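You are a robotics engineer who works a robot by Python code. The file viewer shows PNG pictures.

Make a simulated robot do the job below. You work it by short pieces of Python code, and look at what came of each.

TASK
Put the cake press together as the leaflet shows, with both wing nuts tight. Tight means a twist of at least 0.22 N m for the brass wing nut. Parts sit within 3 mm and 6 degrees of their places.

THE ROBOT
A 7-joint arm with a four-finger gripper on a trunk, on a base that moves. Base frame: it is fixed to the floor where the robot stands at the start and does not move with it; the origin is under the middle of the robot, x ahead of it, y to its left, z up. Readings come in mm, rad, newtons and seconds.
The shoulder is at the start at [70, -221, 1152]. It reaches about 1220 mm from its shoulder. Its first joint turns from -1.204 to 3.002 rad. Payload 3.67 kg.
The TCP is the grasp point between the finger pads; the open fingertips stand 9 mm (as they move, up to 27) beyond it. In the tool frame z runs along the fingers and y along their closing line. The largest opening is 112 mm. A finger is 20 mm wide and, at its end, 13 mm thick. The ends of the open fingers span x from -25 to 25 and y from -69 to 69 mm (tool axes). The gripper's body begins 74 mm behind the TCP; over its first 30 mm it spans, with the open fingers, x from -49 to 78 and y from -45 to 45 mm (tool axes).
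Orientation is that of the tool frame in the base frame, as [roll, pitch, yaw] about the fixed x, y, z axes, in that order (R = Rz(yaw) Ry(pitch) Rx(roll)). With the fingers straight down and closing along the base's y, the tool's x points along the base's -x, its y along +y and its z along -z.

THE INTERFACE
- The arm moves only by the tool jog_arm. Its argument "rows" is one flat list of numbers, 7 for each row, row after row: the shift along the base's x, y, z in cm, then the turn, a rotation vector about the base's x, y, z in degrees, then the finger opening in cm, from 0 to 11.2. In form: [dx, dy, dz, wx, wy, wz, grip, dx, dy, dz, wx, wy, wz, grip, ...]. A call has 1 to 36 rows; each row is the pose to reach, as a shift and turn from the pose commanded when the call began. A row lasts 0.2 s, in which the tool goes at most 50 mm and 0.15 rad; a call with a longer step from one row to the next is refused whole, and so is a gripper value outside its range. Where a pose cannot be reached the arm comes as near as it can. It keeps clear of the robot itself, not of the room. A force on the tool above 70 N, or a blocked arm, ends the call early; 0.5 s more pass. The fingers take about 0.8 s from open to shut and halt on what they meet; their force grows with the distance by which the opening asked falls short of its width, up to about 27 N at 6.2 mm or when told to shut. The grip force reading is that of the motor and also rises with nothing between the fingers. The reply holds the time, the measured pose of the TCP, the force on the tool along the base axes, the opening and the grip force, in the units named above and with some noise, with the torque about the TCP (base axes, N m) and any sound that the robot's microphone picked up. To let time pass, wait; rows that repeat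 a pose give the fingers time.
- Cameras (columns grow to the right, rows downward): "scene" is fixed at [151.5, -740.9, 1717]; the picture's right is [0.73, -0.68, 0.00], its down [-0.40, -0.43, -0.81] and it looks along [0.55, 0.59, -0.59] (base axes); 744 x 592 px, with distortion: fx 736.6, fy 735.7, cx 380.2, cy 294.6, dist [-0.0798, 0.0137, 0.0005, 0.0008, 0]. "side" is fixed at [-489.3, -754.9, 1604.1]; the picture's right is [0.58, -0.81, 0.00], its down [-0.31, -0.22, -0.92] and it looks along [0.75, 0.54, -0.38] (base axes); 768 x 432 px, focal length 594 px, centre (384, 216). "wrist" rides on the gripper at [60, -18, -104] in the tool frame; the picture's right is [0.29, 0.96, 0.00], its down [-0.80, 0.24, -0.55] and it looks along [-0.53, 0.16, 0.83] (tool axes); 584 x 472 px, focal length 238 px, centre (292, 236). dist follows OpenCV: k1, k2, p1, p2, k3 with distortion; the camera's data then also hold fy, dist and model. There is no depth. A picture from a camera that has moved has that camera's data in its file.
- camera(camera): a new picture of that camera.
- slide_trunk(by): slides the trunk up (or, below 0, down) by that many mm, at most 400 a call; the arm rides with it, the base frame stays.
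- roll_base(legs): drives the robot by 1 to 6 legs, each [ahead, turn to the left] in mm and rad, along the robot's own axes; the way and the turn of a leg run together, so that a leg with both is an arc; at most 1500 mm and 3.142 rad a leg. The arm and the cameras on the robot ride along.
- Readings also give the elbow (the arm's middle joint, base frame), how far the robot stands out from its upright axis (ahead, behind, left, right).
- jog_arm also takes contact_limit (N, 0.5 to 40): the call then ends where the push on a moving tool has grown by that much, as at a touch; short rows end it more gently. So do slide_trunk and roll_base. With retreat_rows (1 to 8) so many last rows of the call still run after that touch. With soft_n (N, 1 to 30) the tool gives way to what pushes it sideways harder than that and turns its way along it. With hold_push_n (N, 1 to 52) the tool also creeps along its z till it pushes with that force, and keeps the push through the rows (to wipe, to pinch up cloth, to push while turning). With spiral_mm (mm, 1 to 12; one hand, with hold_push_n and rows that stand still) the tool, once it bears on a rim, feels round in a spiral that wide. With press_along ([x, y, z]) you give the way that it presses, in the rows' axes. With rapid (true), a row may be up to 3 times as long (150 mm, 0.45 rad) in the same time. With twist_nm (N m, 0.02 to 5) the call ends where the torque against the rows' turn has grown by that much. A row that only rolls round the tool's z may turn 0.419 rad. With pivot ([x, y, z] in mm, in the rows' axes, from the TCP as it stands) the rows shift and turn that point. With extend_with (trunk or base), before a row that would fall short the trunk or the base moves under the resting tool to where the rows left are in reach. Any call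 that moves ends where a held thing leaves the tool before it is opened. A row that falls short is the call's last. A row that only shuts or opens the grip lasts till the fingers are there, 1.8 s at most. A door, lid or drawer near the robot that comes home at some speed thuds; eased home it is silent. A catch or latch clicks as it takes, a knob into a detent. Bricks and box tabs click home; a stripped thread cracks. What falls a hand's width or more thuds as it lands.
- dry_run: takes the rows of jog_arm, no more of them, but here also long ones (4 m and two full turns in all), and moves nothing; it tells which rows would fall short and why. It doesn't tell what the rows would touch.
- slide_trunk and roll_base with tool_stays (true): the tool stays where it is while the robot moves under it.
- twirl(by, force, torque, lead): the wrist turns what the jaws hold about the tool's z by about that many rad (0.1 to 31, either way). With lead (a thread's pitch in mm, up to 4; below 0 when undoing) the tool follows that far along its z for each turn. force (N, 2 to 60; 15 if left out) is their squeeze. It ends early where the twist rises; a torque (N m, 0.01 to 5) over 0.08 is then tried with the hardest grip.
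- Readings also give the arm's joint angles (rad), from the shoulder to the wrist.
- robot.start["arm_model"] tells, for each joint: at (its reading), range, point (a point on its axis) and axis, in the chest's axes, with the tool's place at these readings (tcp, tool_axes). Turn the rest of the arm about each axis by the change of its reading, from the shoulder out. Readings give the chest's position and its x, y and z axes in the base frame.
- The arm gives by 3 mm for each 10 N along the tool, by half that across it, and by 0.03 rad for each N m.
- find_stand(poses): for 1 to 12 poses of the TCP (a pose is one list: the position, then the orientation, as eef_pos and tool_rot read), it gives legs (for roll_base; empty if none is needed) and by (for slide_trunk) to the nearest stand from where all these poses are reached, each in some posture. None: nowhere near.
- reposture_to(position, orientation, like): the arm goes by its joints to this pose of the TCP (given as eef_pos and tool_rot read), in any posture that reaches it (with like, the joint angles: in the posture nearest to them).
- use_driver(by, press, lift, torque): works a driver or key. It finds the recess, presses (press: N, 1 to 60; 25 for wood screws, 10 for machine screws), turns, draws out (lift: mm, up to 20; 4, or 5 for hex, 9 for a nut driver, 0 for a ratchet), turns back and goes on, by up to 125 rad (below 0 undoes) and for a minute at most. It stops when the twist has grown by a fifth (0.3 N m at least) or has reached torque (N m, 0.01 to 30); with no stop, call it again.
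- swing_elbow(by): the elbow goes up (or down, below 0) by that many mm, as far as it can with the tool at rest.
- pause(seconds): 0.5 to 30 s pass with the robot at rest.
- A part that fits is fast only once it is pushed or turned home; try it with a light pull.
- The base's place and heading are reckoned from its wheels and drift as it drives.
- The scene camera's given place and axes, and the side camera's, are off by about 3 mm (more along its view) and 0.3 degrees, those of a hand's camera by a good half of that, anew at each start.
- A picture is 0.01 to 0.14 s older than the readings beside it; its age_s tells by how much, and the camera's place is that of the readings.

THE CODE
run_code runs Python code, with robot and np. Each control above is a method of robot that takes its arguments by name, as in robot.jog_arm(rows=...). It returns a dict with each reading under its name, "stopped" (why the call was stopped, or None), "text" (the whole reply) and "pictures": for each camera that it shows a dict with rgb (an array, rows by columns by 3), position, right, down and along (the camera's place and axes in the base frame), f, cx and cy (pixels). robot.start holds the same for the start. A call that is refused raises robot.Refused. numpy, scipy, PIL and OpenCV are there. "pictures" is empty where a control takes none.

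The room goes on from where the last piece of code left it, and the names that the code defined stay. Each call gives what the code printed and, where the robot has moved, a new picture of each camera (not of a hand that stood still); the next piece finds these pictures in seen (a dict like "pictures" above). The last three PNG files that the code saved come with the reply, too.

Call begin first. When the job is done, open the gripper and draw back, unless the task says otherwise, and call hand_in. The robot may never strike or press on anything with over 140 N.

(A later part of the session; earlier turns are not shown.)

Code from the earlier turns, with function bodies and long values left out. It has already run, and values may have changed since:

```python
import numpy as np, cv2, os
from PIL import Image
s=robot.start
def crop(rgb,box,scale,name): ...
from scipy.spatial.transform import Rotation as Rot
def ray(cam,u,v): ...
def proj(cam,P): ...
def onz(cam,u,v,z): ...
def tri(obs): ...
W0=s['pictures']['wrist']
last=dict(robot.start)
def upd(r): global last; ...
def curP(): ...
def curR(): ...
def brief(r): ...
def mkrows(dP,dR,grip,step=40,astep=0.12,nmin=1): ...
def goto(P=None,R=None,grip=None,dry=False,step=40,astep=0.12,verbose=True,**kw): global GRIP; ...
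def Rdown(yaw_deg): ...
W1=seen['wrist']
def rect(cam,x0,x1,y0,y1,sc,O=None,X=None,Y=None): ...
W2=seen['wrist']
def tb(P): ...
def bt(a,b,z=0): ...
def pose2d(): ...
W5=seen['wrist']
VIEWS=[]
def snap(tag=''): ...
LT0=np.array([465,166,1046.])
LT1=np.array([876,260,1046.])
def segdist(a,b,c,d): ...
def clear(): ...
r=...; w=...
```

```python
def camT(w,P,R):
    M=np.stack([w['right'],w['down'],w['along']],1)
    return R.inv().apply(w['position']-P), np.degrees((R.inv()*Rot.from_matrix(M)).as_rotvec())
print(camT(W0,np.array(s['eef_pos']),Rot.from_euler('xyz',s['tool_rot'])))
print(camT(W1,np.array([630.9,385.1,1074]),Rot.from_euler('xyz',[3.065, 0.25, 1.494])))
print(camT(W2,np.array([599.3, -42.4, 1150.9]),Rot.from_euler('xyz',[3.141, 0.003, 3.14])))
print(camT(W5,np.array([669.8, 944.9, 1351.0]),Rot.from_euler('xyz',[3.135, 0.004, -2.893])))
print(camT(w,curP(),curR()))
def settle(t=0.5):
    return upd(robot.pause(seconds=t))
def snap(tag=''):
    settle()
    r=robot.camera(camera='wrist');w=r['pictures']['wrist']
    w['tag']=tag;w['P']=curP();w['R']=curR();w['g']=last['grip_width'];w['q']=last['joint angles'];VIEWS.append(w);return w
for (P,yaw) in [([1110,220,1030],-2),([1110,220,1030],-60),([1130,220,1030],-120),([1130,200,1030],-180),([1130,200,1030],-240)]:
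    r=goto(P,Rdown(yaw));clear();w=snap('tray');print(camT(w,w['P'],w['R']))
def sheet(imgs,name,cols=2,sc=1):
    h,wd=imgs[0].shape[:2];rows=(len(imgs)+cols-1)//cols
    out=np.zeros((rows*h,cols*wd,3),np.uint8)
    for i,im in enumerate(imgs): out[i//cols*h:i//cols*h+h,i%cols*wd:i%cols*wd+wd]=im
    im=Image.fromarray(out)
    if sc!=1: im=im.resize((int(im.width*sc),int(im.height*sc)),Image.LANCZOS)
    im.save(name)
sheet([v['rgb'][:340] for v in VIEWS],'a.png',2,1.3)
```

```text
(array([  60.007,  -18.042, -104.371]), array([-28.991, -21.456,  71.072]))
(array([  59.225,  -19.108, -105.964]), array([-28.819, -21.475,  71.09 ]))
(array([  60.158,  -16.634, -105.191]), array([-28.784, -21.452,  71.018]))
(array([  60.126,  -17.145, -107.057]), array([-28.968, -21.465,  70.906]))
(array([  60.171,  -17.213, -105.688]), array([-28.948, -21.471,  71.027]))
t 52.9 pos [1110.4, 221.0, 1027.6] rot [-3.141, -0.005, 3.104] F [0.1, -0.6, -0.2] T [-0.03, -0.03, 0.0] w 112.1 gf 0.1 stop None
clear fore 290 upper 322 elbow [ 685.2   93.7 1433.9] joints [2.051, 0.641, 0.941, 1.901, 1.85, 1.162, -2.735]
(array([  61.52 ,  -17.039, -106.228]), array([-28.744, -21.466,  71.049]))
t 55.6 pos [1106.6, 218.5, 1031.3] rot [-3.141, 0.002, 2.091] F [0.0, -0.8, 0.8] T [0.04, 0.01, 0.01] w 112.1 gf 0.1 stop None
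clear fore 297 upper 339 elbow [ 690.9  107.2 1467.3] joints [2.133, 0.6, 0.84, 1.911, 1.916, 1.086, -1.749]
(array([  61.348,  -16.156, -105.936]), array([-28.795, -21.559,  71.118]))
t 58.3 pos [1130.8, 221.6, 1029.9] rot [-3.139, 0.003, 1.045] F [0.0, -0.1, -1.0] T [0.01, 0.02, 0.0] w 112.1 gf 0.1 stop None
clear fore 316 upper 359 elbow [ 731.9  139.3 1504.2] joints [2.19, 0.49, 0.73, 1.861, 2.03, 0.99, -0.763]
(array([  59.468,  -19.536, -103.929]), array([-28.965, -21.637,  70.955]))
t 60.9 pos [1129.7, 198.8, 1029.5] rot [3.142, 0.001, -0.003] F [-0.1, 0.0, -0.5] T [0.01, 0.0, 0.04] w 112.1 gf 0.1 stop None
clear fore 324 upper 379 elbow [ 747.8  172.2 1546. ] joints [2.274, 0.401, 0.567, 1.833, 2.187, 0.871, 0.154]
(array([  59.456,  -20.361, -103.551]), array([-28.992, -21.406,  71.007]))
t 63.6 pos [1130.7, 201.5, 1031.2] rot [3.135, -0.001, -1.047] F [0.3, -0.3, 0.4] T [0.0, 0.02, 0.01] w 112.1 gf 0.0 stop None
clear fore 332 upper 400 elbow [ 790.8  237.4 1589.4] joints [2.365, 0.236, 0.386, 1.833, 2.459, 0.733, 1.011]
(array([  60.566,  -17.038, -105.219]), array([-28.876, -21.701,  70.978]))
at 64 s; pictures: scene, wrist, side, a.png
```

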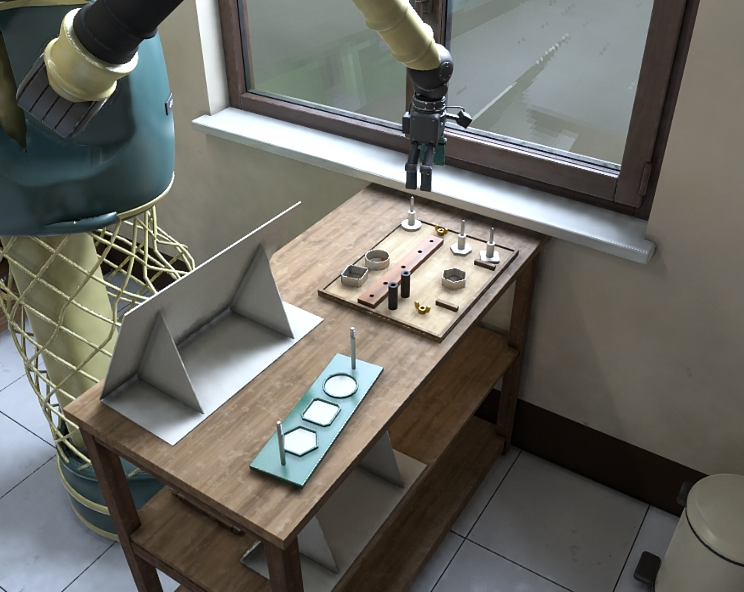

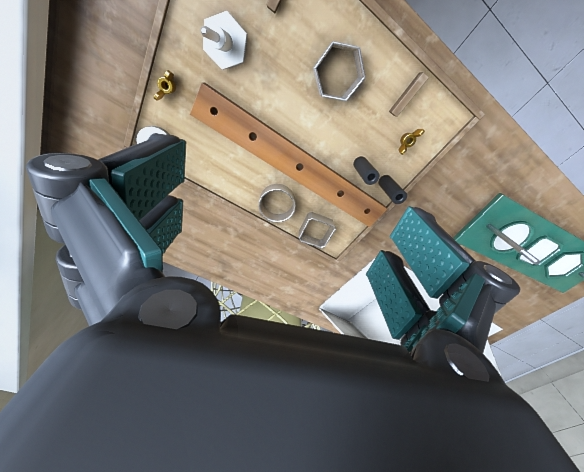

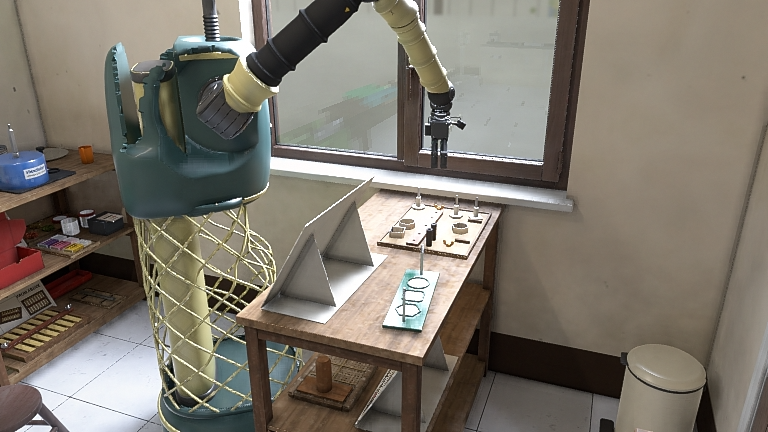

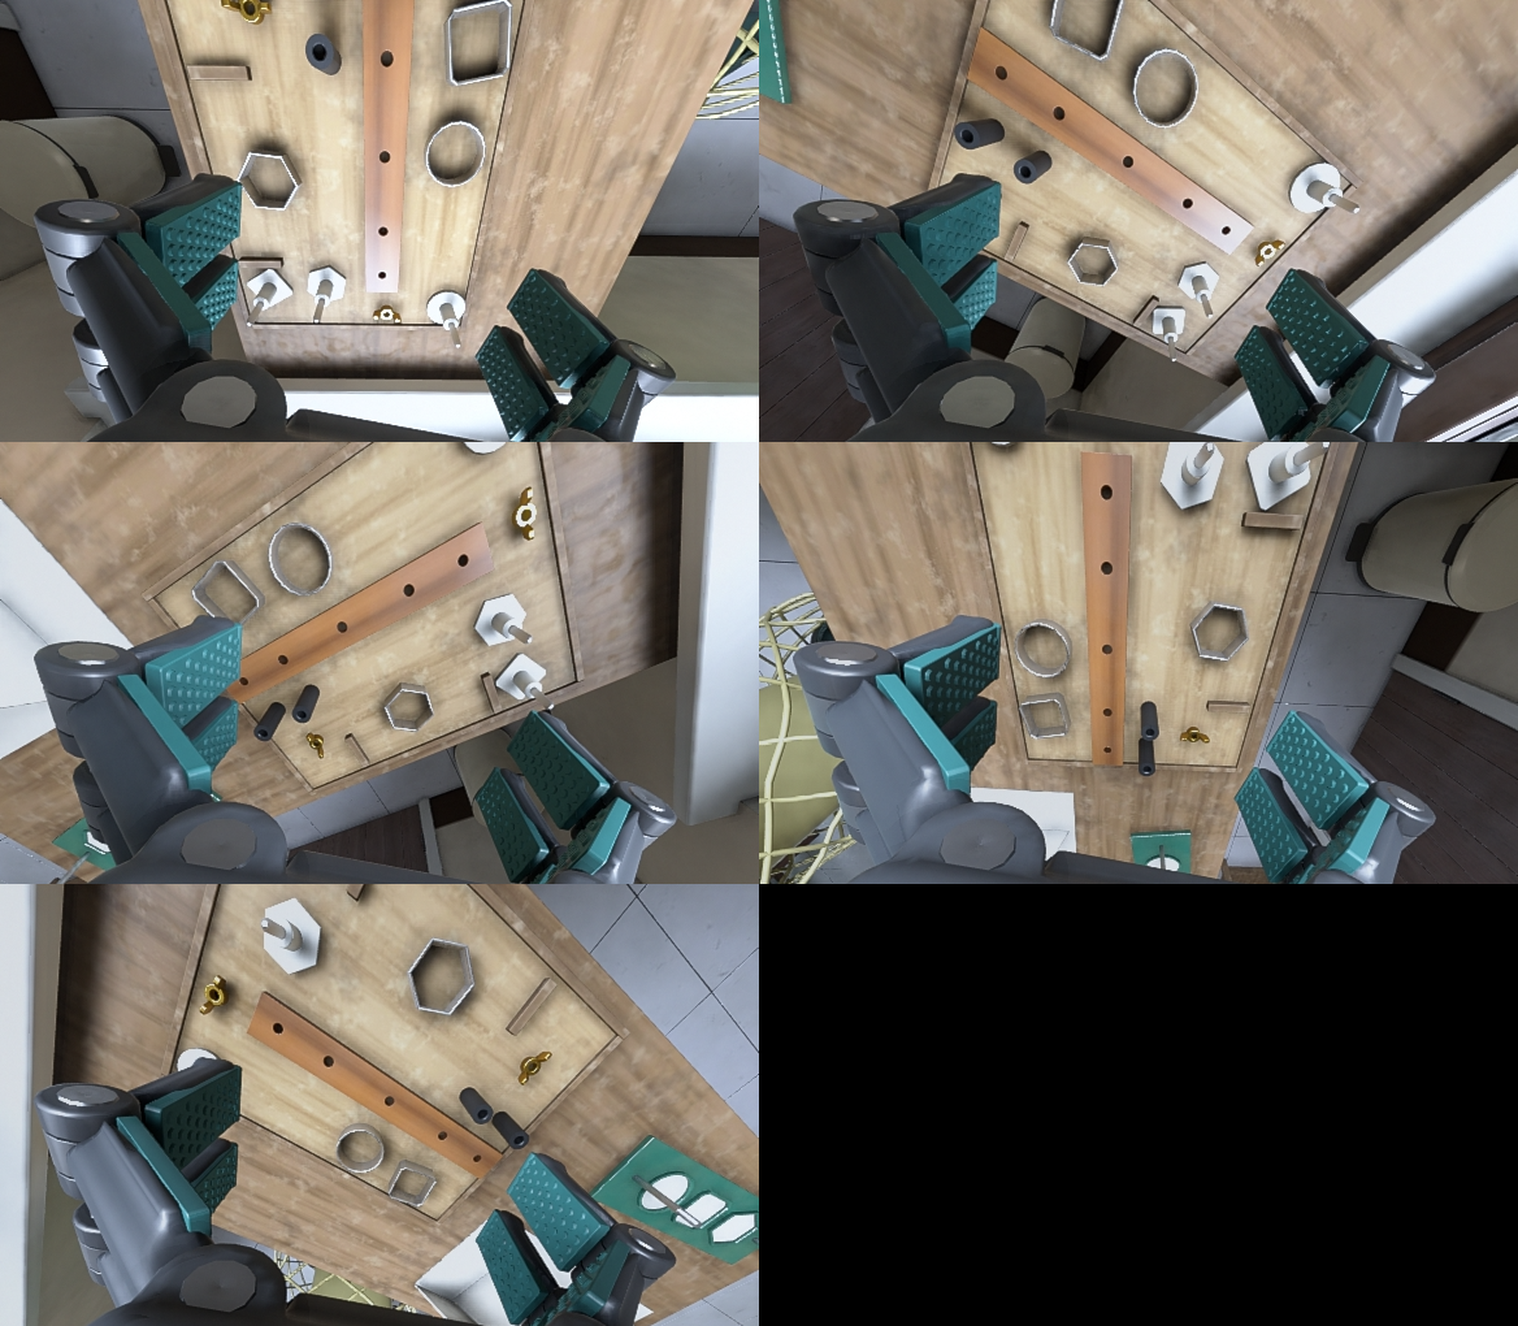

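```python
from scipy.optimize import least_squares
def blob(w,u,v,r=9,ch=0):
    im=w['rgb'][...,ch].astype(float)
    for it in range(3):
        u0,v0=int(round(u)),int(round(v))
        if u0-r<0 or v0-r<0: return None
        p=im[v0-r:v0+r+1,u0-r:u0+r+1]
        bg=np.median(p);lo=np.percentile(p,3)
        wt=np.clip((bg-(bg-lo)*0.25-p)/((bg-lo)*0.5),0,1)
        yy,xx=np.mgrid[-r:r+1,-r:r+1];wt*=(xx**2+yy**2<=r*r)
        u=u0+(wt*xx).sum()/wt.sum();v=v0+(wt*yy).sum()/wt.sum()
    return u,v
sc=1.3
man={0:{1:(387,59),2:(385,157),3:(383,232),4:(382,275)},
 1:{0:(1001-759,73),1:(1060-759,113),2:(1128-759,161),3:(1187-759,203),4:(1226-759,230)},
 2:{0:(244,681-442),1:(283,660-442),2:(342,627-442),3:(409,590-442),4:(463,560-442)},
 3:{0:(1107-759,750-442),1:(1107-759,712-442),2:(1107-759,649-442),3:(1106-759,568-442),4:(1106-759,492-442)},
 4:{0:(477,1158-884),1:(443,1136-884),2:(389,1101-884),3:(328,1061-884),4:(278,1028-884)}}
OBS=[]
for i,d in man.items():
    for j,(u,v) in d.items():
        b=blob(VIEWS[i],u/sc,v/sc,7);OBS.append((i,j,*b))
Mnom=W0['position']*0
R0=Rot.from_euler('xyz',s['tool_rot']);RCT=R0.inv()*Rot.from_matrix(np.stack([W0['right'],W0['down'],W0['along']],1));PCT=R0.inv().apply(W0['position']-np.array(s['eef_pos']))
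def mkcam(w,src,x):
    if src=='cam':
        Rc=Rot.from_matrix(np.stack([w['right'],w['down'],w['along']],1));pc=w['position']
    else:
        Rc=w['R']*RCT;pc=w['P']+w['R'].apply(PCT)
    pc=pc+(Rc*RCT.inv()).apply(x[:3]);M=(Rc*Rot.from_rotvec(x[3:6])).as_matrix()
    return dict(position=pc,right=M[:,0],down=M[:,1],along=M[:,2],f=w['f'],cx=w['cx']-0.5,cy=w['cy']-0.5,rgb=w['rgb'])
for src in ('cam','eef'):
    def res(x,full=False):
        cams=[mkcam(w,src,x) for w in VIEWS[:5]];out=[];Ps=[]
        for j in range(5):
            ob=[(cams[i],u,v) for i,jj,u,v in OBS if jj==j];P,_=tri(ob);Ps.append(P)
            for c,u,v in ob: out+=list(proj(c,P)[0]-[u,v])
        if full: return np.array(Ps)
        return np.r_[np.array(out)/0.15,x[:3]/2,x[3:]/0.003]
    print(src,'rms0',np.std(res(np.zeros(6))[:-6])*.15)
    o=least_squares(res,np.zeros(6),x_scale=[1,1,1,.003,.003,.003]);print(o.x[:3],np.degrees(o.x[3:]),'rms',np.std(o.fun[:-6])*.15);Ps=res(o.x,True);print(Ps,np.linalg.norm(np.diff(Ps,axis=0),axis=1))
```

```text
cam rms0 0.6019973090297984
[-5.087 -0.277  0.328] [0.124 0.25  0.478] rms 0.4164525509325459
[[ 972.465  193.03   819.292]
 [1023.772  204.6    821.427]
 [1092.129  220.968  821.834]
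 [1160.333  237.311  821.985]
 [1210.141  249.156  821.705]] [52.639 70.29  70.135 51.198]
eef rms0 0.6073967057720195
[ 3.439  1.079 -1.15 ] [ 0.29  -0.172 -0.033] rms 0.5029076720610995
[[ 955.574  189.626  782.359]
 [1013.389  202.721  785.283]
 [1089.661  221.306  785.173]
 [1166.021  239.944  784.523]
 [1222.034  253.514  783.502]] [59.352 78.504 78.604 57.642]
at 64 s; pictures: none, as the robot has not moved
```

```python
n0=len(VIEWS)
for (P,yaw) in [([1230,250,960],-170),([1130,160,950],-170),([1060,200,950],-100),([1200,260,1080],-100),([1000,130,1050],-100),([850,60,1020],-170),([720,0,960],-170),([700,30,1000],-90)]:
    r=goto(P,Rdown(yaw));clear();w=snap('s')
sheet([v['rgb'][:340] for v in VIEWS[n0:n0+4]],'a.png',2,1.3)
sheet([v['rgb'][:340] for v in VIEWS[n0+4:]],'b.png',2,1.3)
```

```text
t 66.8 pos [1228.0, 249.5, 959.3] rot [3.139, 0.004, 0.169] F [-0.2, -0.2, 0.2] T [0.0, 0.01, 0.0] w 112.1 gf 0.1 stop None
clear fore 327 upper 354 elbow [ 856.9  195.5 1478. ] joints [2.086, 0.236, 0.658, 1.648, 2.176, 0.864, 0.056]
t 69.2 pos [1131.4, 159.2, 952.4] rot [-3.136, -0.002, 0.177] F [0.0, -0.2, 0.1] T [0.0, -0.02, 0.04] w 112.1 gf 0.1 stop None
clear fore 283 upper 351 elbow [ 759.9  139.5 1485.6] joints [2.133, 0.433, 0.564, 1.751, 2.1, 0.833, -0.049]
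t 73.0 pos [1059.6, 201.9, 947.2] rot [3.137, 0.003, 1.392] F [0.9, 0.2, 0.2] T [-0.04, -0.03, 0.02] w 112.1 gf 0.0 stop None
clear fore 221 upper 339 elbow [ 689.7  106.5 1463.8] joints [2.133, 0.595, 0.646, 1.97, 1.841, 0.887, -1.042]
t 75.3 pos [1199.6, 258.3, 1076.9] rot [3.142, -0.003, 1.399] F [0.5, -0.5, 0.5] T [0.0, 0.0, 0.0] w 112.1 gf 0.1 stop None
clear fore 373 upper 364 elbow [ 775.7  159.9 1511.4] joints [2.166, 0.396, 0.848, 1.745, 2.098, 1.082, -1.1]
t 78.2 pos [1001.1, 134.3, 1053.3] rot [3.14, -0.003, 1.399] F [-0.2, 0.5, -0.2] T [0.0, 0.0, -0.03] w 112.1 gf 0.1 stop None
clear fore 290 upper 354 elbow [ 568.4  104.4 1490.6] joints [2.318, 0.789, 0.639, 1.983, 1.941, 1.082, -1.251]
t 81.6 pos [847.8, 55.7, 1023.4] rot [-3.137, 0.006, 0.168] F [0.9, 0.3, 0.3] T [0.0, 0.01, 0.04] w 112.1 gf 0.1 stop None
clear fore 278 upper 356 elbow [ 429.8  117.  1472.2] joints [2.569, 1.011, 0.283, 2.053, 1.862, 1.061, -0.236]
t 83.5 pos [719.9, 2.8, 959.2] rot [-3.14, -0.005, 0.17] F [0.2, 0.1, 0.8] T [0.0, 0.01, -0.02] w 112.1 gf 0.0 stop None
clear fore 246 upper 324 elbow [ 306.9  139.  1388.2] joints [2.859, 1.265, -0.07, 2.044, 1.681, 1.119, -0.4]
t 87.7 pos [698.8, 26.8, 1000.9] rot [3.136, 0.0, 1.573] F [-1.0, -0.1, -0.3] T [0.02, -0.03, 0.01] w 112.1 gf 0.1 stop None
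clear fore 258 upper 404 elbow [ 400.6  191.  1568.3] joints [2.883, 0.848, -0.337, 2.115, 2.035, 0.73, -1.979]
at 88 s; pictures: scene, wrist, side, a.png, b.png
```

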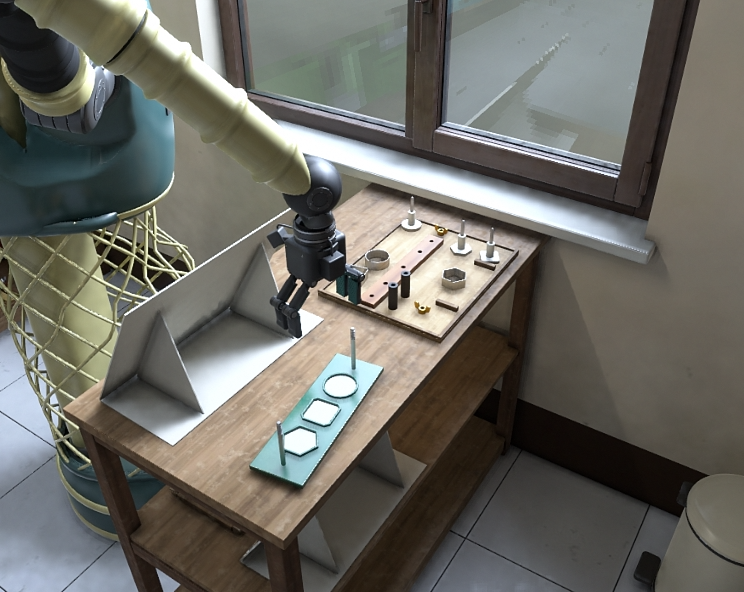

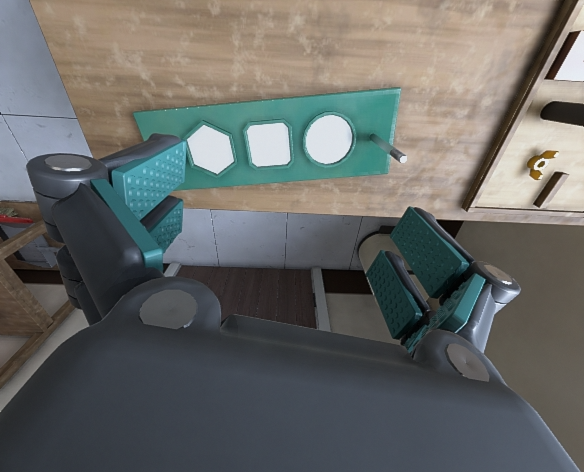

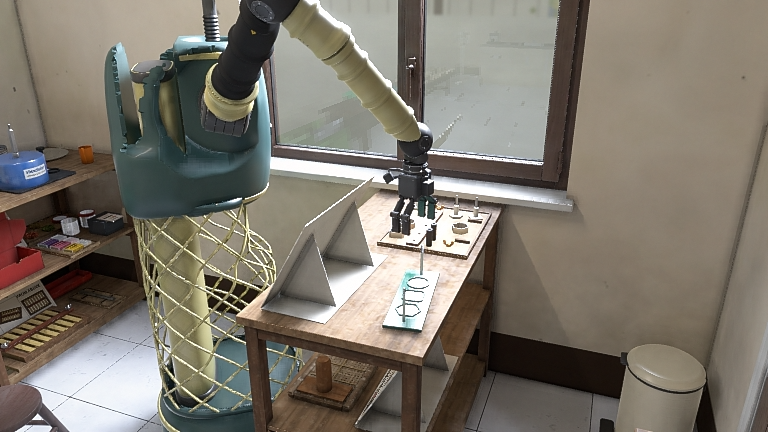

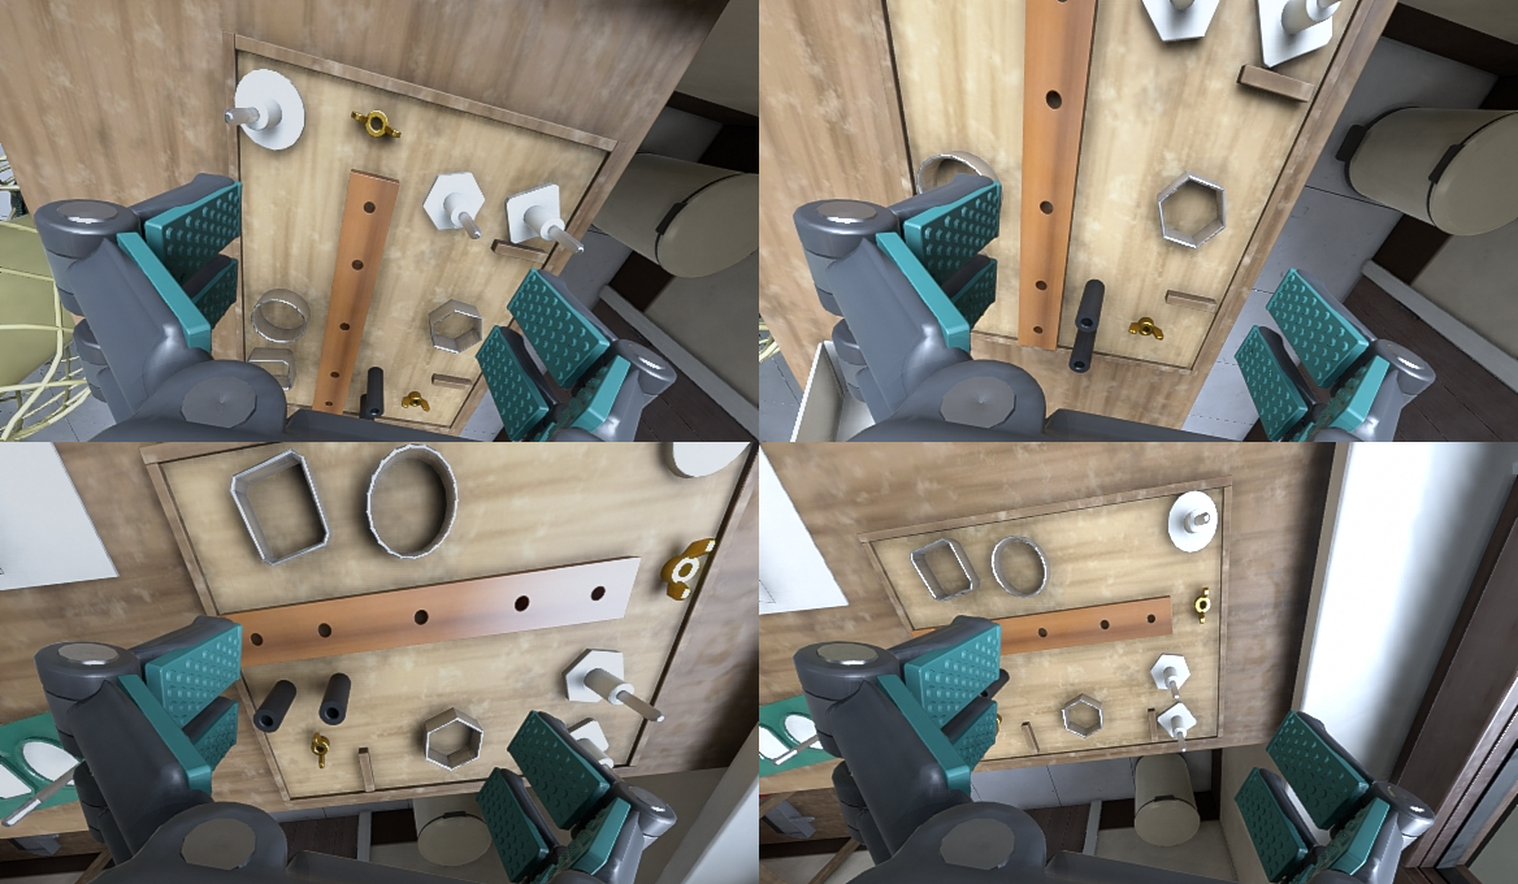

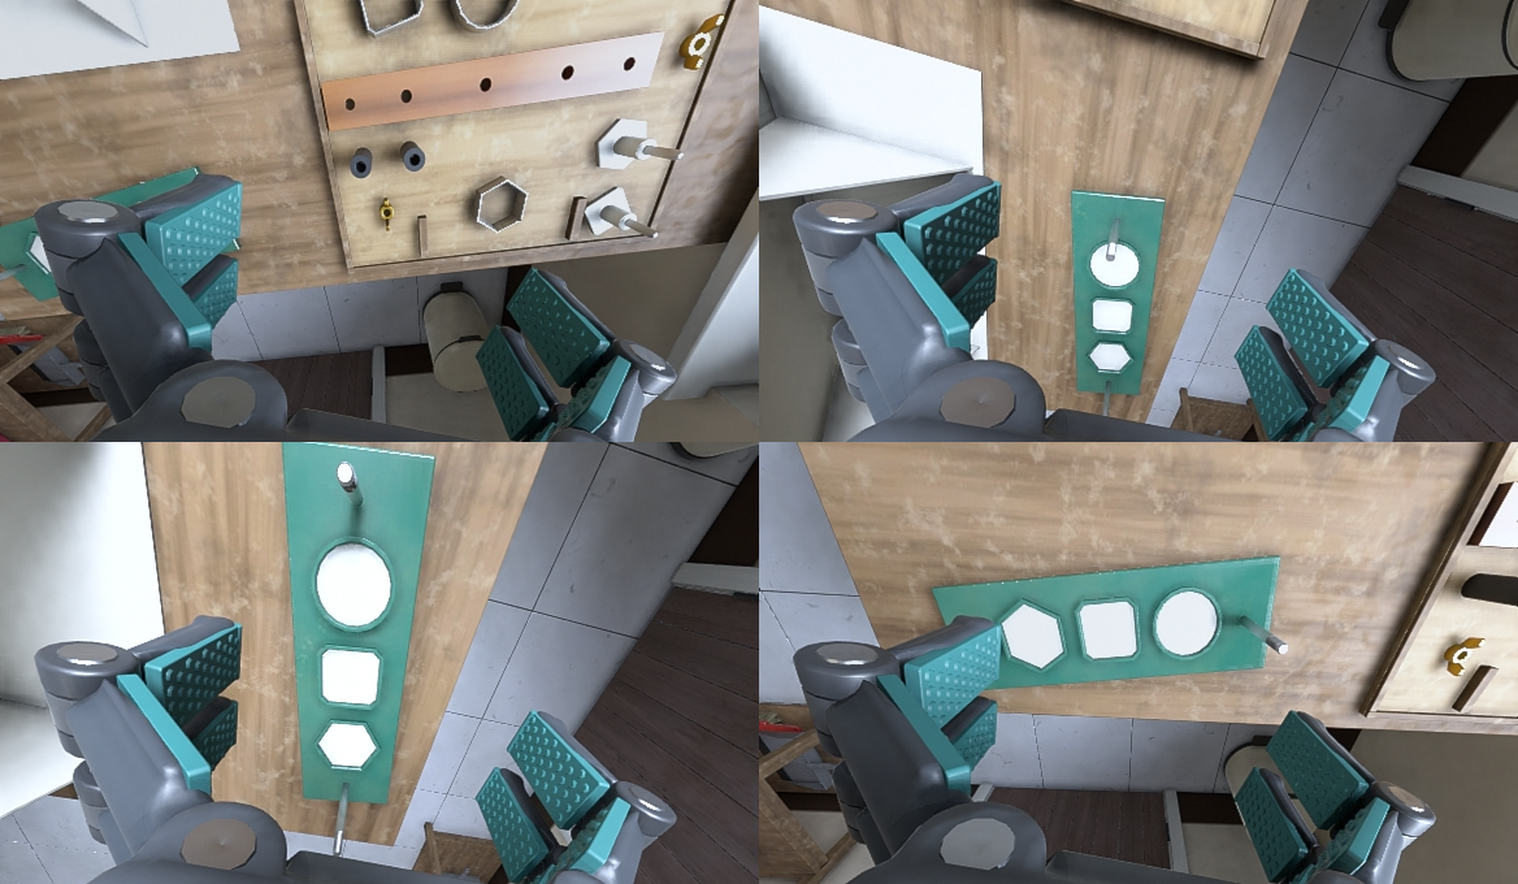

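```python
import time
gm=np.ones((472,584),np.uint8)
cv2.fillPoly(gm,[np.array([(0,472),(0,400),(80,322),(52,280),(22,160),(95,148),(150,128),(192,132),(192,240),(168,272),(222,290),(228,310),(395,335),(360,280),(378,245),(388,228),(410,200),(440,210),(485,255),(526,280),(500,320),(500,360),(584,440),(584,472)])],0)
def ortho(cam,x0,x1,y0,y1,z,sc,img=None,interp=cv2.INTER_CUBIC,yaw=0,O=(0,0)):
    xs=np.arange(x0,x1,1/sc);ys=np.arange(y1,y0,-1/sc)
    XX,YY=np.meshgrid(xs,ys);c,s_=np.cos(np.radians(yaw)),np.sin(np.radians(yaw))
    P=np.stack([O[0]+c*XX.ravel()-s_*YY.ravel(),O[1]+s_*XX.ravel()+c*YY.ravel(),np.full(XX.size,z)],1)
    uv=proj(cam,P);uv[(P-cam['position'])@cam['along']<10]=-100
    uv=uv.reshape(len(ys),len(xs),2).astype(np.float32)
    return cv2.remap(cam['rgb'] if img is None else img,uv[...,0],uv[...,1],interp)
X0,X1,Y0,Y1=450,1450,-200,500
def prep(cam,z):
    o=ortho(cam,X0,X1,Y0,Y1,z,1);m=ortho(cam,X0,X1,Y0,Y1,z,1,gm,cv2.INTER_NEAREST)
    hsv=cv2.cvtColor(o,cv2.COLOR_RGB2HSV).astype(int)
    wood=(hsv[...,0]>8)&(hsv[...,0]<28)&(hsv[...,1]>35)&(hsv[...,1]<135)&(hsv[...,2]>90)
    yy,xx=np.mgrid[0:o.shape[0],0:o.shape[1]]
    near=np.hypot(X0+xx-cam['position'][0],Y1-yy-cam['position'][1])<300
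    m=cv2.erode((m>0).astype(np.uint8)*wood*near,np.ones((31,31),np.uint8))
    g=np.log(o.astype(np.float32).mean(2)+10)
    return cv2.GaussianBlur(g,(0,0),1.0)-cv2.GaussianBlur(g,(0,0),4),m
cams0=[mkcam(w,'cam',np.zeros(6)) for w in VIEWS]
t0=time.time()
PR=[prep(c,788) for c in cams0]
def match(A,B,r=13,sr=8,st=10):
    a,ma=A;b,mb=B;m=ma&mb;out=[]
    for y in range(30,a.shape[0]-30,st):
        for x in range(30,a.shape[1]-30,st):
            if not m[y,x]: continue
            cc=cv2.matchTemplate(b[y-r-sr:y+r+sr+1,x-r-sr:x+r+sr+1],a[y-r:y+r+1,x-r:x+r+1],cv2.TM_CCOEFF_NORMED)
            iy,ix=np.unravel_index(cc.argmax(),cc.shape)
            if cc[iy,ix]<0.75 or not(0<iy<2*sr and 0<ix<2*sr): continue
            p=cc[iy-1:iy+2,ix-1:ix+2]
            H=np.array([[p[1,2]+p[1,0]-2*p[1,1],(p[2,2]+p[0,0]-p[0,2]-p[2,0])/4],[0,p[2,1]+p[0,1]-2*p[1,1]]]);H[1,0]=H[0,1]
            if np.linalg.eigvalsh(-H)[0]<0.05: continue
            d=-np.linalg.solve(H,[(p[1,2]-p[1,0])/2,(p[2,1]-p[0,1])/2])
            out.append((X0+x,Y1-y,X0+x+ix-sr+d[0],Y1-(y+iy-sr+d[1])))
    return np.array(out).reshape(-1,4)
M=[]
for i in range(len(VIEWS)):
    row=[]
    for j in range(i+1,len(VIEWS)):
        m=match(PR[i],PR[j]);row.append(len(m))
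        if len(m)>=4:
            z=np.full((len(m),1),788.)
            M.append((i,j,proj(cams0[i],np.c_[m[:,:2],z]),proj(cams0[j],np.c_[m[:,2:],z]),m))
    print(i,row)
print(time.time()-t0)
Image.fromarray(ortho(cams0[7],X0,X1,Y0,Y1,788,1)//2+ortho(cams0[9],X0,X1,Y0,Y1,788,1)//2).save('a.png')
```

```text
0 [68, 47, 93, 93, 26, 58, 30, 50, 25, 0, 0, 0]
1 [38, 66, 49, 60, 34, 32, 43, 64, 44, 0, 1]
2 [95, 94, 95, 72, 40, 135, 30, 0, 0, 0]
3 [117, 85, 90, 32, 99, 28, 0, 0, 0]
4 [73, 94, 46, 99, 51, 12, 0, 0]
5 [58, 24, 110, 11, 0, 0, 0]
6 [35, 68, 24, 0, 0, 0]
7 [35, 42, 5, 0, 0]
8 [23, 0, 0, 0]
9 [169, 6, 32]
10 [35, 96]
11 [59]
12 []
15.966011762619019
at 88 s; pictures: a.png
```

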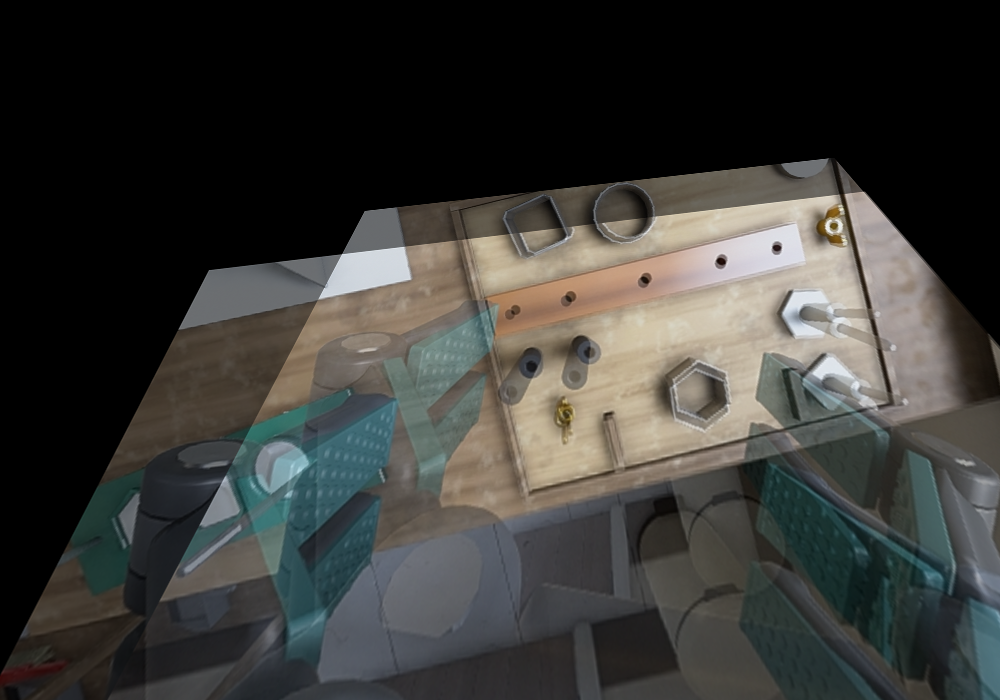

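```python
def onzv(cam,uv,z):
    d=((uv[:,0:1]-cam['cx'])/cam['f'])*cam['right']+((uv[:,1:2]-cam['cy'])/cam['f'])*cam['down']+cam['along']
    return cam['position']+d*((z-cam['position'][2])/d[:,2])[:,None]
trayP=np.array([[913,290],[980,10],[1340,97],[1280,375]],np.float32)
MM=[]
for i,j,ua,ub,m in M:
    dist=np.array([cv2.pointPolygonTest(trayP,(float(x),float(y)),True) for x,y in m[:,:2]])
    k=(dist>12)|(dist<-28)
    if k.sum(): MM.append((i,j,ua[k],ub[k],(dist[k]>0)*1.))
# add bar holes in all views
holes0=np.array([[ 962.5,191,803],[1018,203.5,803],[1091,221,803],[1164,238.5,803],[1217,251.5,803]])
OBS=[]
for i,c in enumerate(cams0):
    for j,(u,v) in enumerate(proj(c,holes0)):
        if 10<u<574 and 10<v<460 and gm[int(v)-8:int(v)+9,int(u)-8:int(u)+9].all() and (holes0[j]-c['position'])@c['along']>0:
            b=blob(VIEWS[i],u,v,8)
            if b: OBS.append((i,j,*b))
def resid(cams,zt,zy,H):
    out=[]
    for i,j,ua,ub,t in MM:
        z=zt+t*(zy-zt)
        out.append((onzv(cams[i],ua,z)-onzv(cams[j],ub,z))[:,:2].ravel())
    out.append(np.concatenate([(proj(cams[i],H[j])[0]-[u,v])*3 for i,j,u,v in OBS]))
    return np.concatenate(out)
SOL={}
for src in ('cam','eef'):
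    def f(x):
        cams=[mkcam(w,src,x[:6]) for w in VIEWS[:13]]
        return np.r_[resid(cams,x[6],x[7],x[8:].reshape(5,3)),x[:3]/2,x[3:6]/.003]
    o=least_squares(f,np.r_[np.zeros(6),785,790,holes0.ravel()],loss='soft_l1',f_scale=0.3,x_scale=[1,1,1,.003,.003,.003]+[1]*17)
    SOL[src]=o.x
    print(src,o.x[:3],np.degrees(o.x[3:6]),o.x[6:8],'med',np.median(abs(o.fun)));print(o.x[8:].reshape(5,3))
def pert(c,d):
    M_=(Rot.from_rotvec(d[3:6])*Rot.from_matrix(np.stack([c['right'],c['down'],c['along']],1))).as_matrix()
    c=dict(c);c.update(position=c['position']+d[:3],right=M_[:,0],down=M_[:,1],along=M_[:,2]);return c
base=[mkcam(w,'cam',SOL['cam'][:6]) for w in VIEWS[:13]]
def f(x):
    D=x[17:].reshape(-1,6)
    return np.r_[resid([pert(c,d) for c,d in zip(base,D)],x[0],x[1],x[2:17].reshape(5,3)),(D[:,:3]/3).ravel(),(D[:,3:]/.01).ravel()]
o=least_squares(f,np.r_[SOL['cam'][6:],np.zeros(78)],loss='soft_l1',f_scale=0.3,x_scale=[1]*17+[1,1,1,.003,.003,.003]*13,max_nfev=15)
print(o.x[:2],np.median(abs(o.fun)));print(o.x[2:17].reshape(5,3))
D=o.x[17:].reshape(-1,6);FREE=[pert(c,d) for c,d in zip(base,D)]
for w,d,c in zip(VIEWS,D,FREE):
    ce=mkcam(w,'eef',SOL['eef'][:6])
    Me=lambda c:Rot.from_matrix(np.stack([c['right'],c['down'],c['along']],1))
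    print(d[:3],np.degrees(d[3:]),'| eef',c['position']-ce['position'],np.degrees((Me(c)*Me(ce).inv()).as_rotvec()))
```

```text
cam [  2.52   -0.573 -65.276] [-0.413 -0.007  0.195] [846.647 856.998] med 0.5982185307136447
[[ 967.179  191.23   872.284]
 [1018.323  203.972  870.679]
 [1090.633  221.478  870.404]
 [1162.842  238.941  870.555]
 [1215.492  251.663  870.784]]
eef [  1.215   1.24  -50.608] [-0.081 -0.193 -0.053] [831.516 841.033] med 0.7119992317230412
[[ 967.018  190.729  855.001]
 [1019.577  203.453  855.041]
 [1091.552  220.9    855.087]
 [1163.545  238.512  854.31 ]
 [1215.942  251.458  854.595]]
[847.592 857.694] 0.053031204708759105
[[ 966.849  191.643  871.423]
 [1019.345  204.227  871.477]
 [1091.175  221.625  871.375]
 [1163.057  239.052  871.248]
 [1215.5    251.615  871.264]]
[ 1.987  0.414 -0.214] [-0.037  0.169  0.065] | eef [-0.64  -0.047 16.329] [ 0.139  0.054 -0.035]
[ 0.795 -1.377  0.064] [0.141 0.115 0.07 ] | eef [-0.243  1.045 16.297] [ 0.068 -0.146 -0.117]
[ 0.085 -1.018 -0.012] [ 0.153 -0.139 -0.042] | eef [-2.164  1.352 14.212] [-0.285 -0.161 -0.087]
[-0.058 -0.843  0.721] [-0.002 -0.123  0.063] | eef [ 0.687  3.298 14.571] [-0.387  0.085  0.036]
[-0.817  2.353 -0.36 ] [-0.235 -0.051  0.009] | eef [ 0.719  0.938 15.151] [ 0.006  0.255 -0.084]
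[-1.545  0.238  0.203] [ 0.107 -0.225  0.064] | eef [ 0.503  1.229 15.841] [-0.193  0.056 -0.035]
[-0.397  0.551 -0.444] [ 0.017 -0.179 -0.032] | eef [-0.748  2.241 16.207] [-0.295 -0.033 -0.027]
[ 0.793 -0.911 -0.446] [0.075 0.    0.087] | eef [-0.374  0.243 16.714] [ 0.002 -0.288 -0.063]
[-0.203 -1.497 -0.022] [0.174 0.019 0.009] | eef [-2.023  1.517 16.226] [-0.109 -0.188 -0.083]
[ 0.528  0.24  -0.365] [0.112 0.133 0.056] | eef [-1.59   1.197 16.184] [-0.12  -0.162 -0.112]
[-0.592  0.437  0.025] [ 0.1   -0.135  0.017] | eef [-0.637  3.93  15.208] [-0.201 -0.067 -0.203]
[-1.691  2.268  0.207] [ 0.097 -0.159 -0.143] | eef [-1.099  3.702 16.882] [-0.342  0.086  0.022]
[1.096 0.075 0.936] [0.218 0.077 0.04 ] | eef [-1.765  1.57  15.327] [ 0.02 -0.23 -0.1 ]
at 88 s; pictures: none, as the robot has not moved
```

```python
def Mc(c): return Rot.from_matrix(np.stack([c['right'],c['down'],c['along']],1))
# similarity + hand-eye fit of the free poses on each source
for src in ('cam','eef'):
    def f(x,full=False):
        out=[];G=Rot.from_rotvec(x[9:12]);c0=np.array([1050,180,1100.])
        for w,c in zip(VIEWS[:13],FREE):
            ce=mkcam(w,src,x[:6])
            p=c0+(1+x[12])*G.apply(c['position']-c0)+x[6:9]
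            out.append(np.r_[p-ce['position'],(G*Mc(c)*Mc(ce).inv()).as_rotvec()*400])
        if full: return np.array(out)
        return np.r_[np.ravel(out),x[:3]/1.5,x[3:6]/.003]
    o2=least_squares(f,np.zeros(13),x_scale=[1,1,1,.003,.003,.003]*2+[.003])
    print(src,'mount',o2.x[:3],np.degrees(o2.x[3:6]),'glob',o2.x[6:9],np.degrees(o2.x[9:12]),o2.x[12]);E=f(o2.x,True);print(E.std(0));print(E)
    SOL[src+'2']=o2.x
```

```text
cam mount [ 0.981 -0.6   -0.01 ] [-0.211  0.103  0.055] glob [ -0.594  -0.628 -65.37 ] [ 0.029 -0.021  0.158] 0.0008878800152851271
[0.548 0.57  0.389 0.337 0.378 0.423]
[[ 0.166  0.154 -0.211  0.197 -0.364  0.321]
 [-0.541 -0.429  0.096  0.143 -0.306  0.359]
 [ 0.374  0.038  0.054 -0.085 -0.703 -0.428]
 [ 0.905 -1.139  0.775 -0.128  0.374  0.3  ]
 [-0.454  0.608 -0.34  -0.406  0.455 -0.081]
 [-0.309  0.524  0.252  0.399 -0.413  0.312]
 [ 0.601  0.064 -0.473 -0.235 -0.086 -0.35 ]
 [ 0.043  0.036 -0.489 -0.688 -0.209  0.463]
 [-0.826 -0.362  0.133  0.    -0.085 -0.079]
 [-0.018  0.674 -0.366 -0.431  0.716  0.251]
 [ 0.755 -0.837 -0.105  0.351  0.222 -0.012]
 [-0.832  0.863 -0.038  0.336  0.052 -1.135]
 [ 0.136 -0.194  0.712  0.347  0.074  0.133]]
eef mount [ 1.095 -0.259  0.001] [-0.161  0.042 -0.007] glob [  0.127  -1.123 -66.397] [ 0.036 -0.035  0.163] -8.339166009422723e-05
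[0.651 0.591 0.78  0.564 0.336 0.423]
[[-0.503  0.339  0.546 -0.412  0.287  0.25 ]
 [ 0.863  0.82   0.558 -0.012  0.199 -0.329]
 [-0.949 -0.215 -1.463 -0.837  0.005 -0.121]
 [ 0.8    0.991 -1.116 -0.816  0.256  0.736]
 [-0.226 -0.582 -0.576  1.037  0.074 -0.097]
 [ 0.878 -0.641  0.257  0.532  0.328  0.238]
 [-0.286 -0.245  0.497 -0.175 -0.274  0.302]
 [ 0.792 -0.849  0.986  0.657 -0.664  0.042]
 [-1.011  0.415  0.603 -0.131  0.045 -0.086]
 [-0.193 -0.442  0.365 -0.214  0.224 -0.287]
 [ 0.428  0.711 -0.744  0.476 -0.522 -0.942]
 [-0.419  0.22   0.831 -0.501  0.54   0.645]
 [-0.174 -0.523 -0.743  0.489 -0.208 -0.211]]
at 88 s; pictures: none, as the robot has not moved
```

```python
x=SOL['cam2'];G=Rot.from_rotvec([0,0,x[11]]);c0=np.array([1050,180,1100.])
def tomap(p): return c0+G.apply(np.array(p)-c0)+x[6:9]
MAPC=[]
for c in FREE:
    M_=(G*Mc(c)).as_matrix();d=dict(c);d.update(position=tomap(c['position']),right=M_[:,0],down=M_[:,1],along=M_[:,2]);MAPC.append(d)
ZT=o.x[0]+x[8];ZY=o.x[1]+x[8];HOLES=np.array([tomap(h) for h in o.x[2:17].reshape(5,3)]);print(ZT,ZY);print(HOLES,np.linalg.norm(np.diff(HOLES,axis=0),axis=1))
for w,c in zip(VIEWS,MAPC): w['cam']=c
MOUNT=np.r_[1.03,-0.45,0,np.radians([-0.19,0.075,0.03])]
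PCT2=PCT+MOUNT[:3];RCT2=RCT*Rot.from_rotvec(MOUNT[3:])
def priorcam(w):
    a=mkcam(w,'cam',SOL['cam2'][:6]);b=mkcam(w,'eef',SOL['eef2'][:6])
    d=np.r_[(b['position']-np.array([0.7,-0.5,-1.0])-a['position'])*0.4,(Mc(b)*Mc(a).inv()).as_rotvec()*0.4]
    return pert(a,d)
def tcp_of(c):
    R=Mc(c)*RCT2.inv();return c['position']-R.apply(PCT2),R
def hp(o):
    g=np.log(o.astype(np.float32).mean(2)+10)
    return cv2.GaussianBlur(g,(0,0),1.0)-cv2.GaussianBlur(g,(0,0),4)
def woodmask(o):
    hsv=cv2.cvtColor(o,cv2.COLOR_RGB2HSV).astype(int)
    return (hsv[...,0]>8)&(hsv[...,0]<28)&(hsv[...,1]>35)&(hsv[...,1]<135)&(hsv[...,2]>80)
yy,xx=np.mgrid[0:Y1-Y0,0:X1-X0];WX=X0+xx;WY=Y1-yy
tm=np.zeros(xx.shape,np.uint8);cv2.fillPoly(tm,[np.c_[trayP[:,0]-X0,Y1-trayP[:,1]].astype(np.int32)],1)
TRAYM=cv2.erode(tm,np.ones((9,9),np.uint8))>0;TABM=cv2.dilate(tm,np.ones((41,41),np.uint8))==0
def buildmap(cams):
    out=[]
    for z,reg in ((ZT,TABM),(ZY,TRAYM)):
        acc=np.zeros(xx.shape);ws=np.zeros(xx.shape)
        for c in cams:
            oo=ortho(c,X0,X1,Y0,Y1,z,1);m=(ortho(c,X0,X1,Y0,Y1,z,1,gm,cv2.INTER_NEAREST)>0)&woodmask(oo)&reg
            dt=cv2.distanceTransform(m.astype(np.uint8),cv2.DIST_L2,3)
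            dist=np.sqrt((WX-c['position'][0])**2+(WY-c['position'][1])**2+(z-c['position'][2])**2)
            wt=np.clip((dt-5)/10,0,1)*(250/dist)**6
            acc+=wt*hp(oo);ws+=wt
        out.append(((acc/np.maximum(ws,1e-9)).astype(np.float32),ws>0.005,z))
    return out
TEX=buildmap(MAPC)
Image.fromarray(np.clip(128+1500*(TEX[0][0]*TEX[0][1]+TEX[1][0]*TEX[1][1]),0,255).astype(np.uint8)).save('a.png')
ims=[ortho(MAPC[i],-180,180,-70,70,794,3.5,yaw=22,O=(700,10)) for i in (10,11,12)]
sheet(ims,'b.png',1)
```

```text
782.2221563334165 792.3241512691887
[[ 966.223  190.785  806.053]
 [1018.684  203.514  806.107]
 [1090.466  221.11   806.005]
 [1162.3    238.735  805.878]
 [1214.708  251.442  805.894]] [53.983 73.908 73.964 53.927]
at 88 s; pictures: a.png, b.png
```

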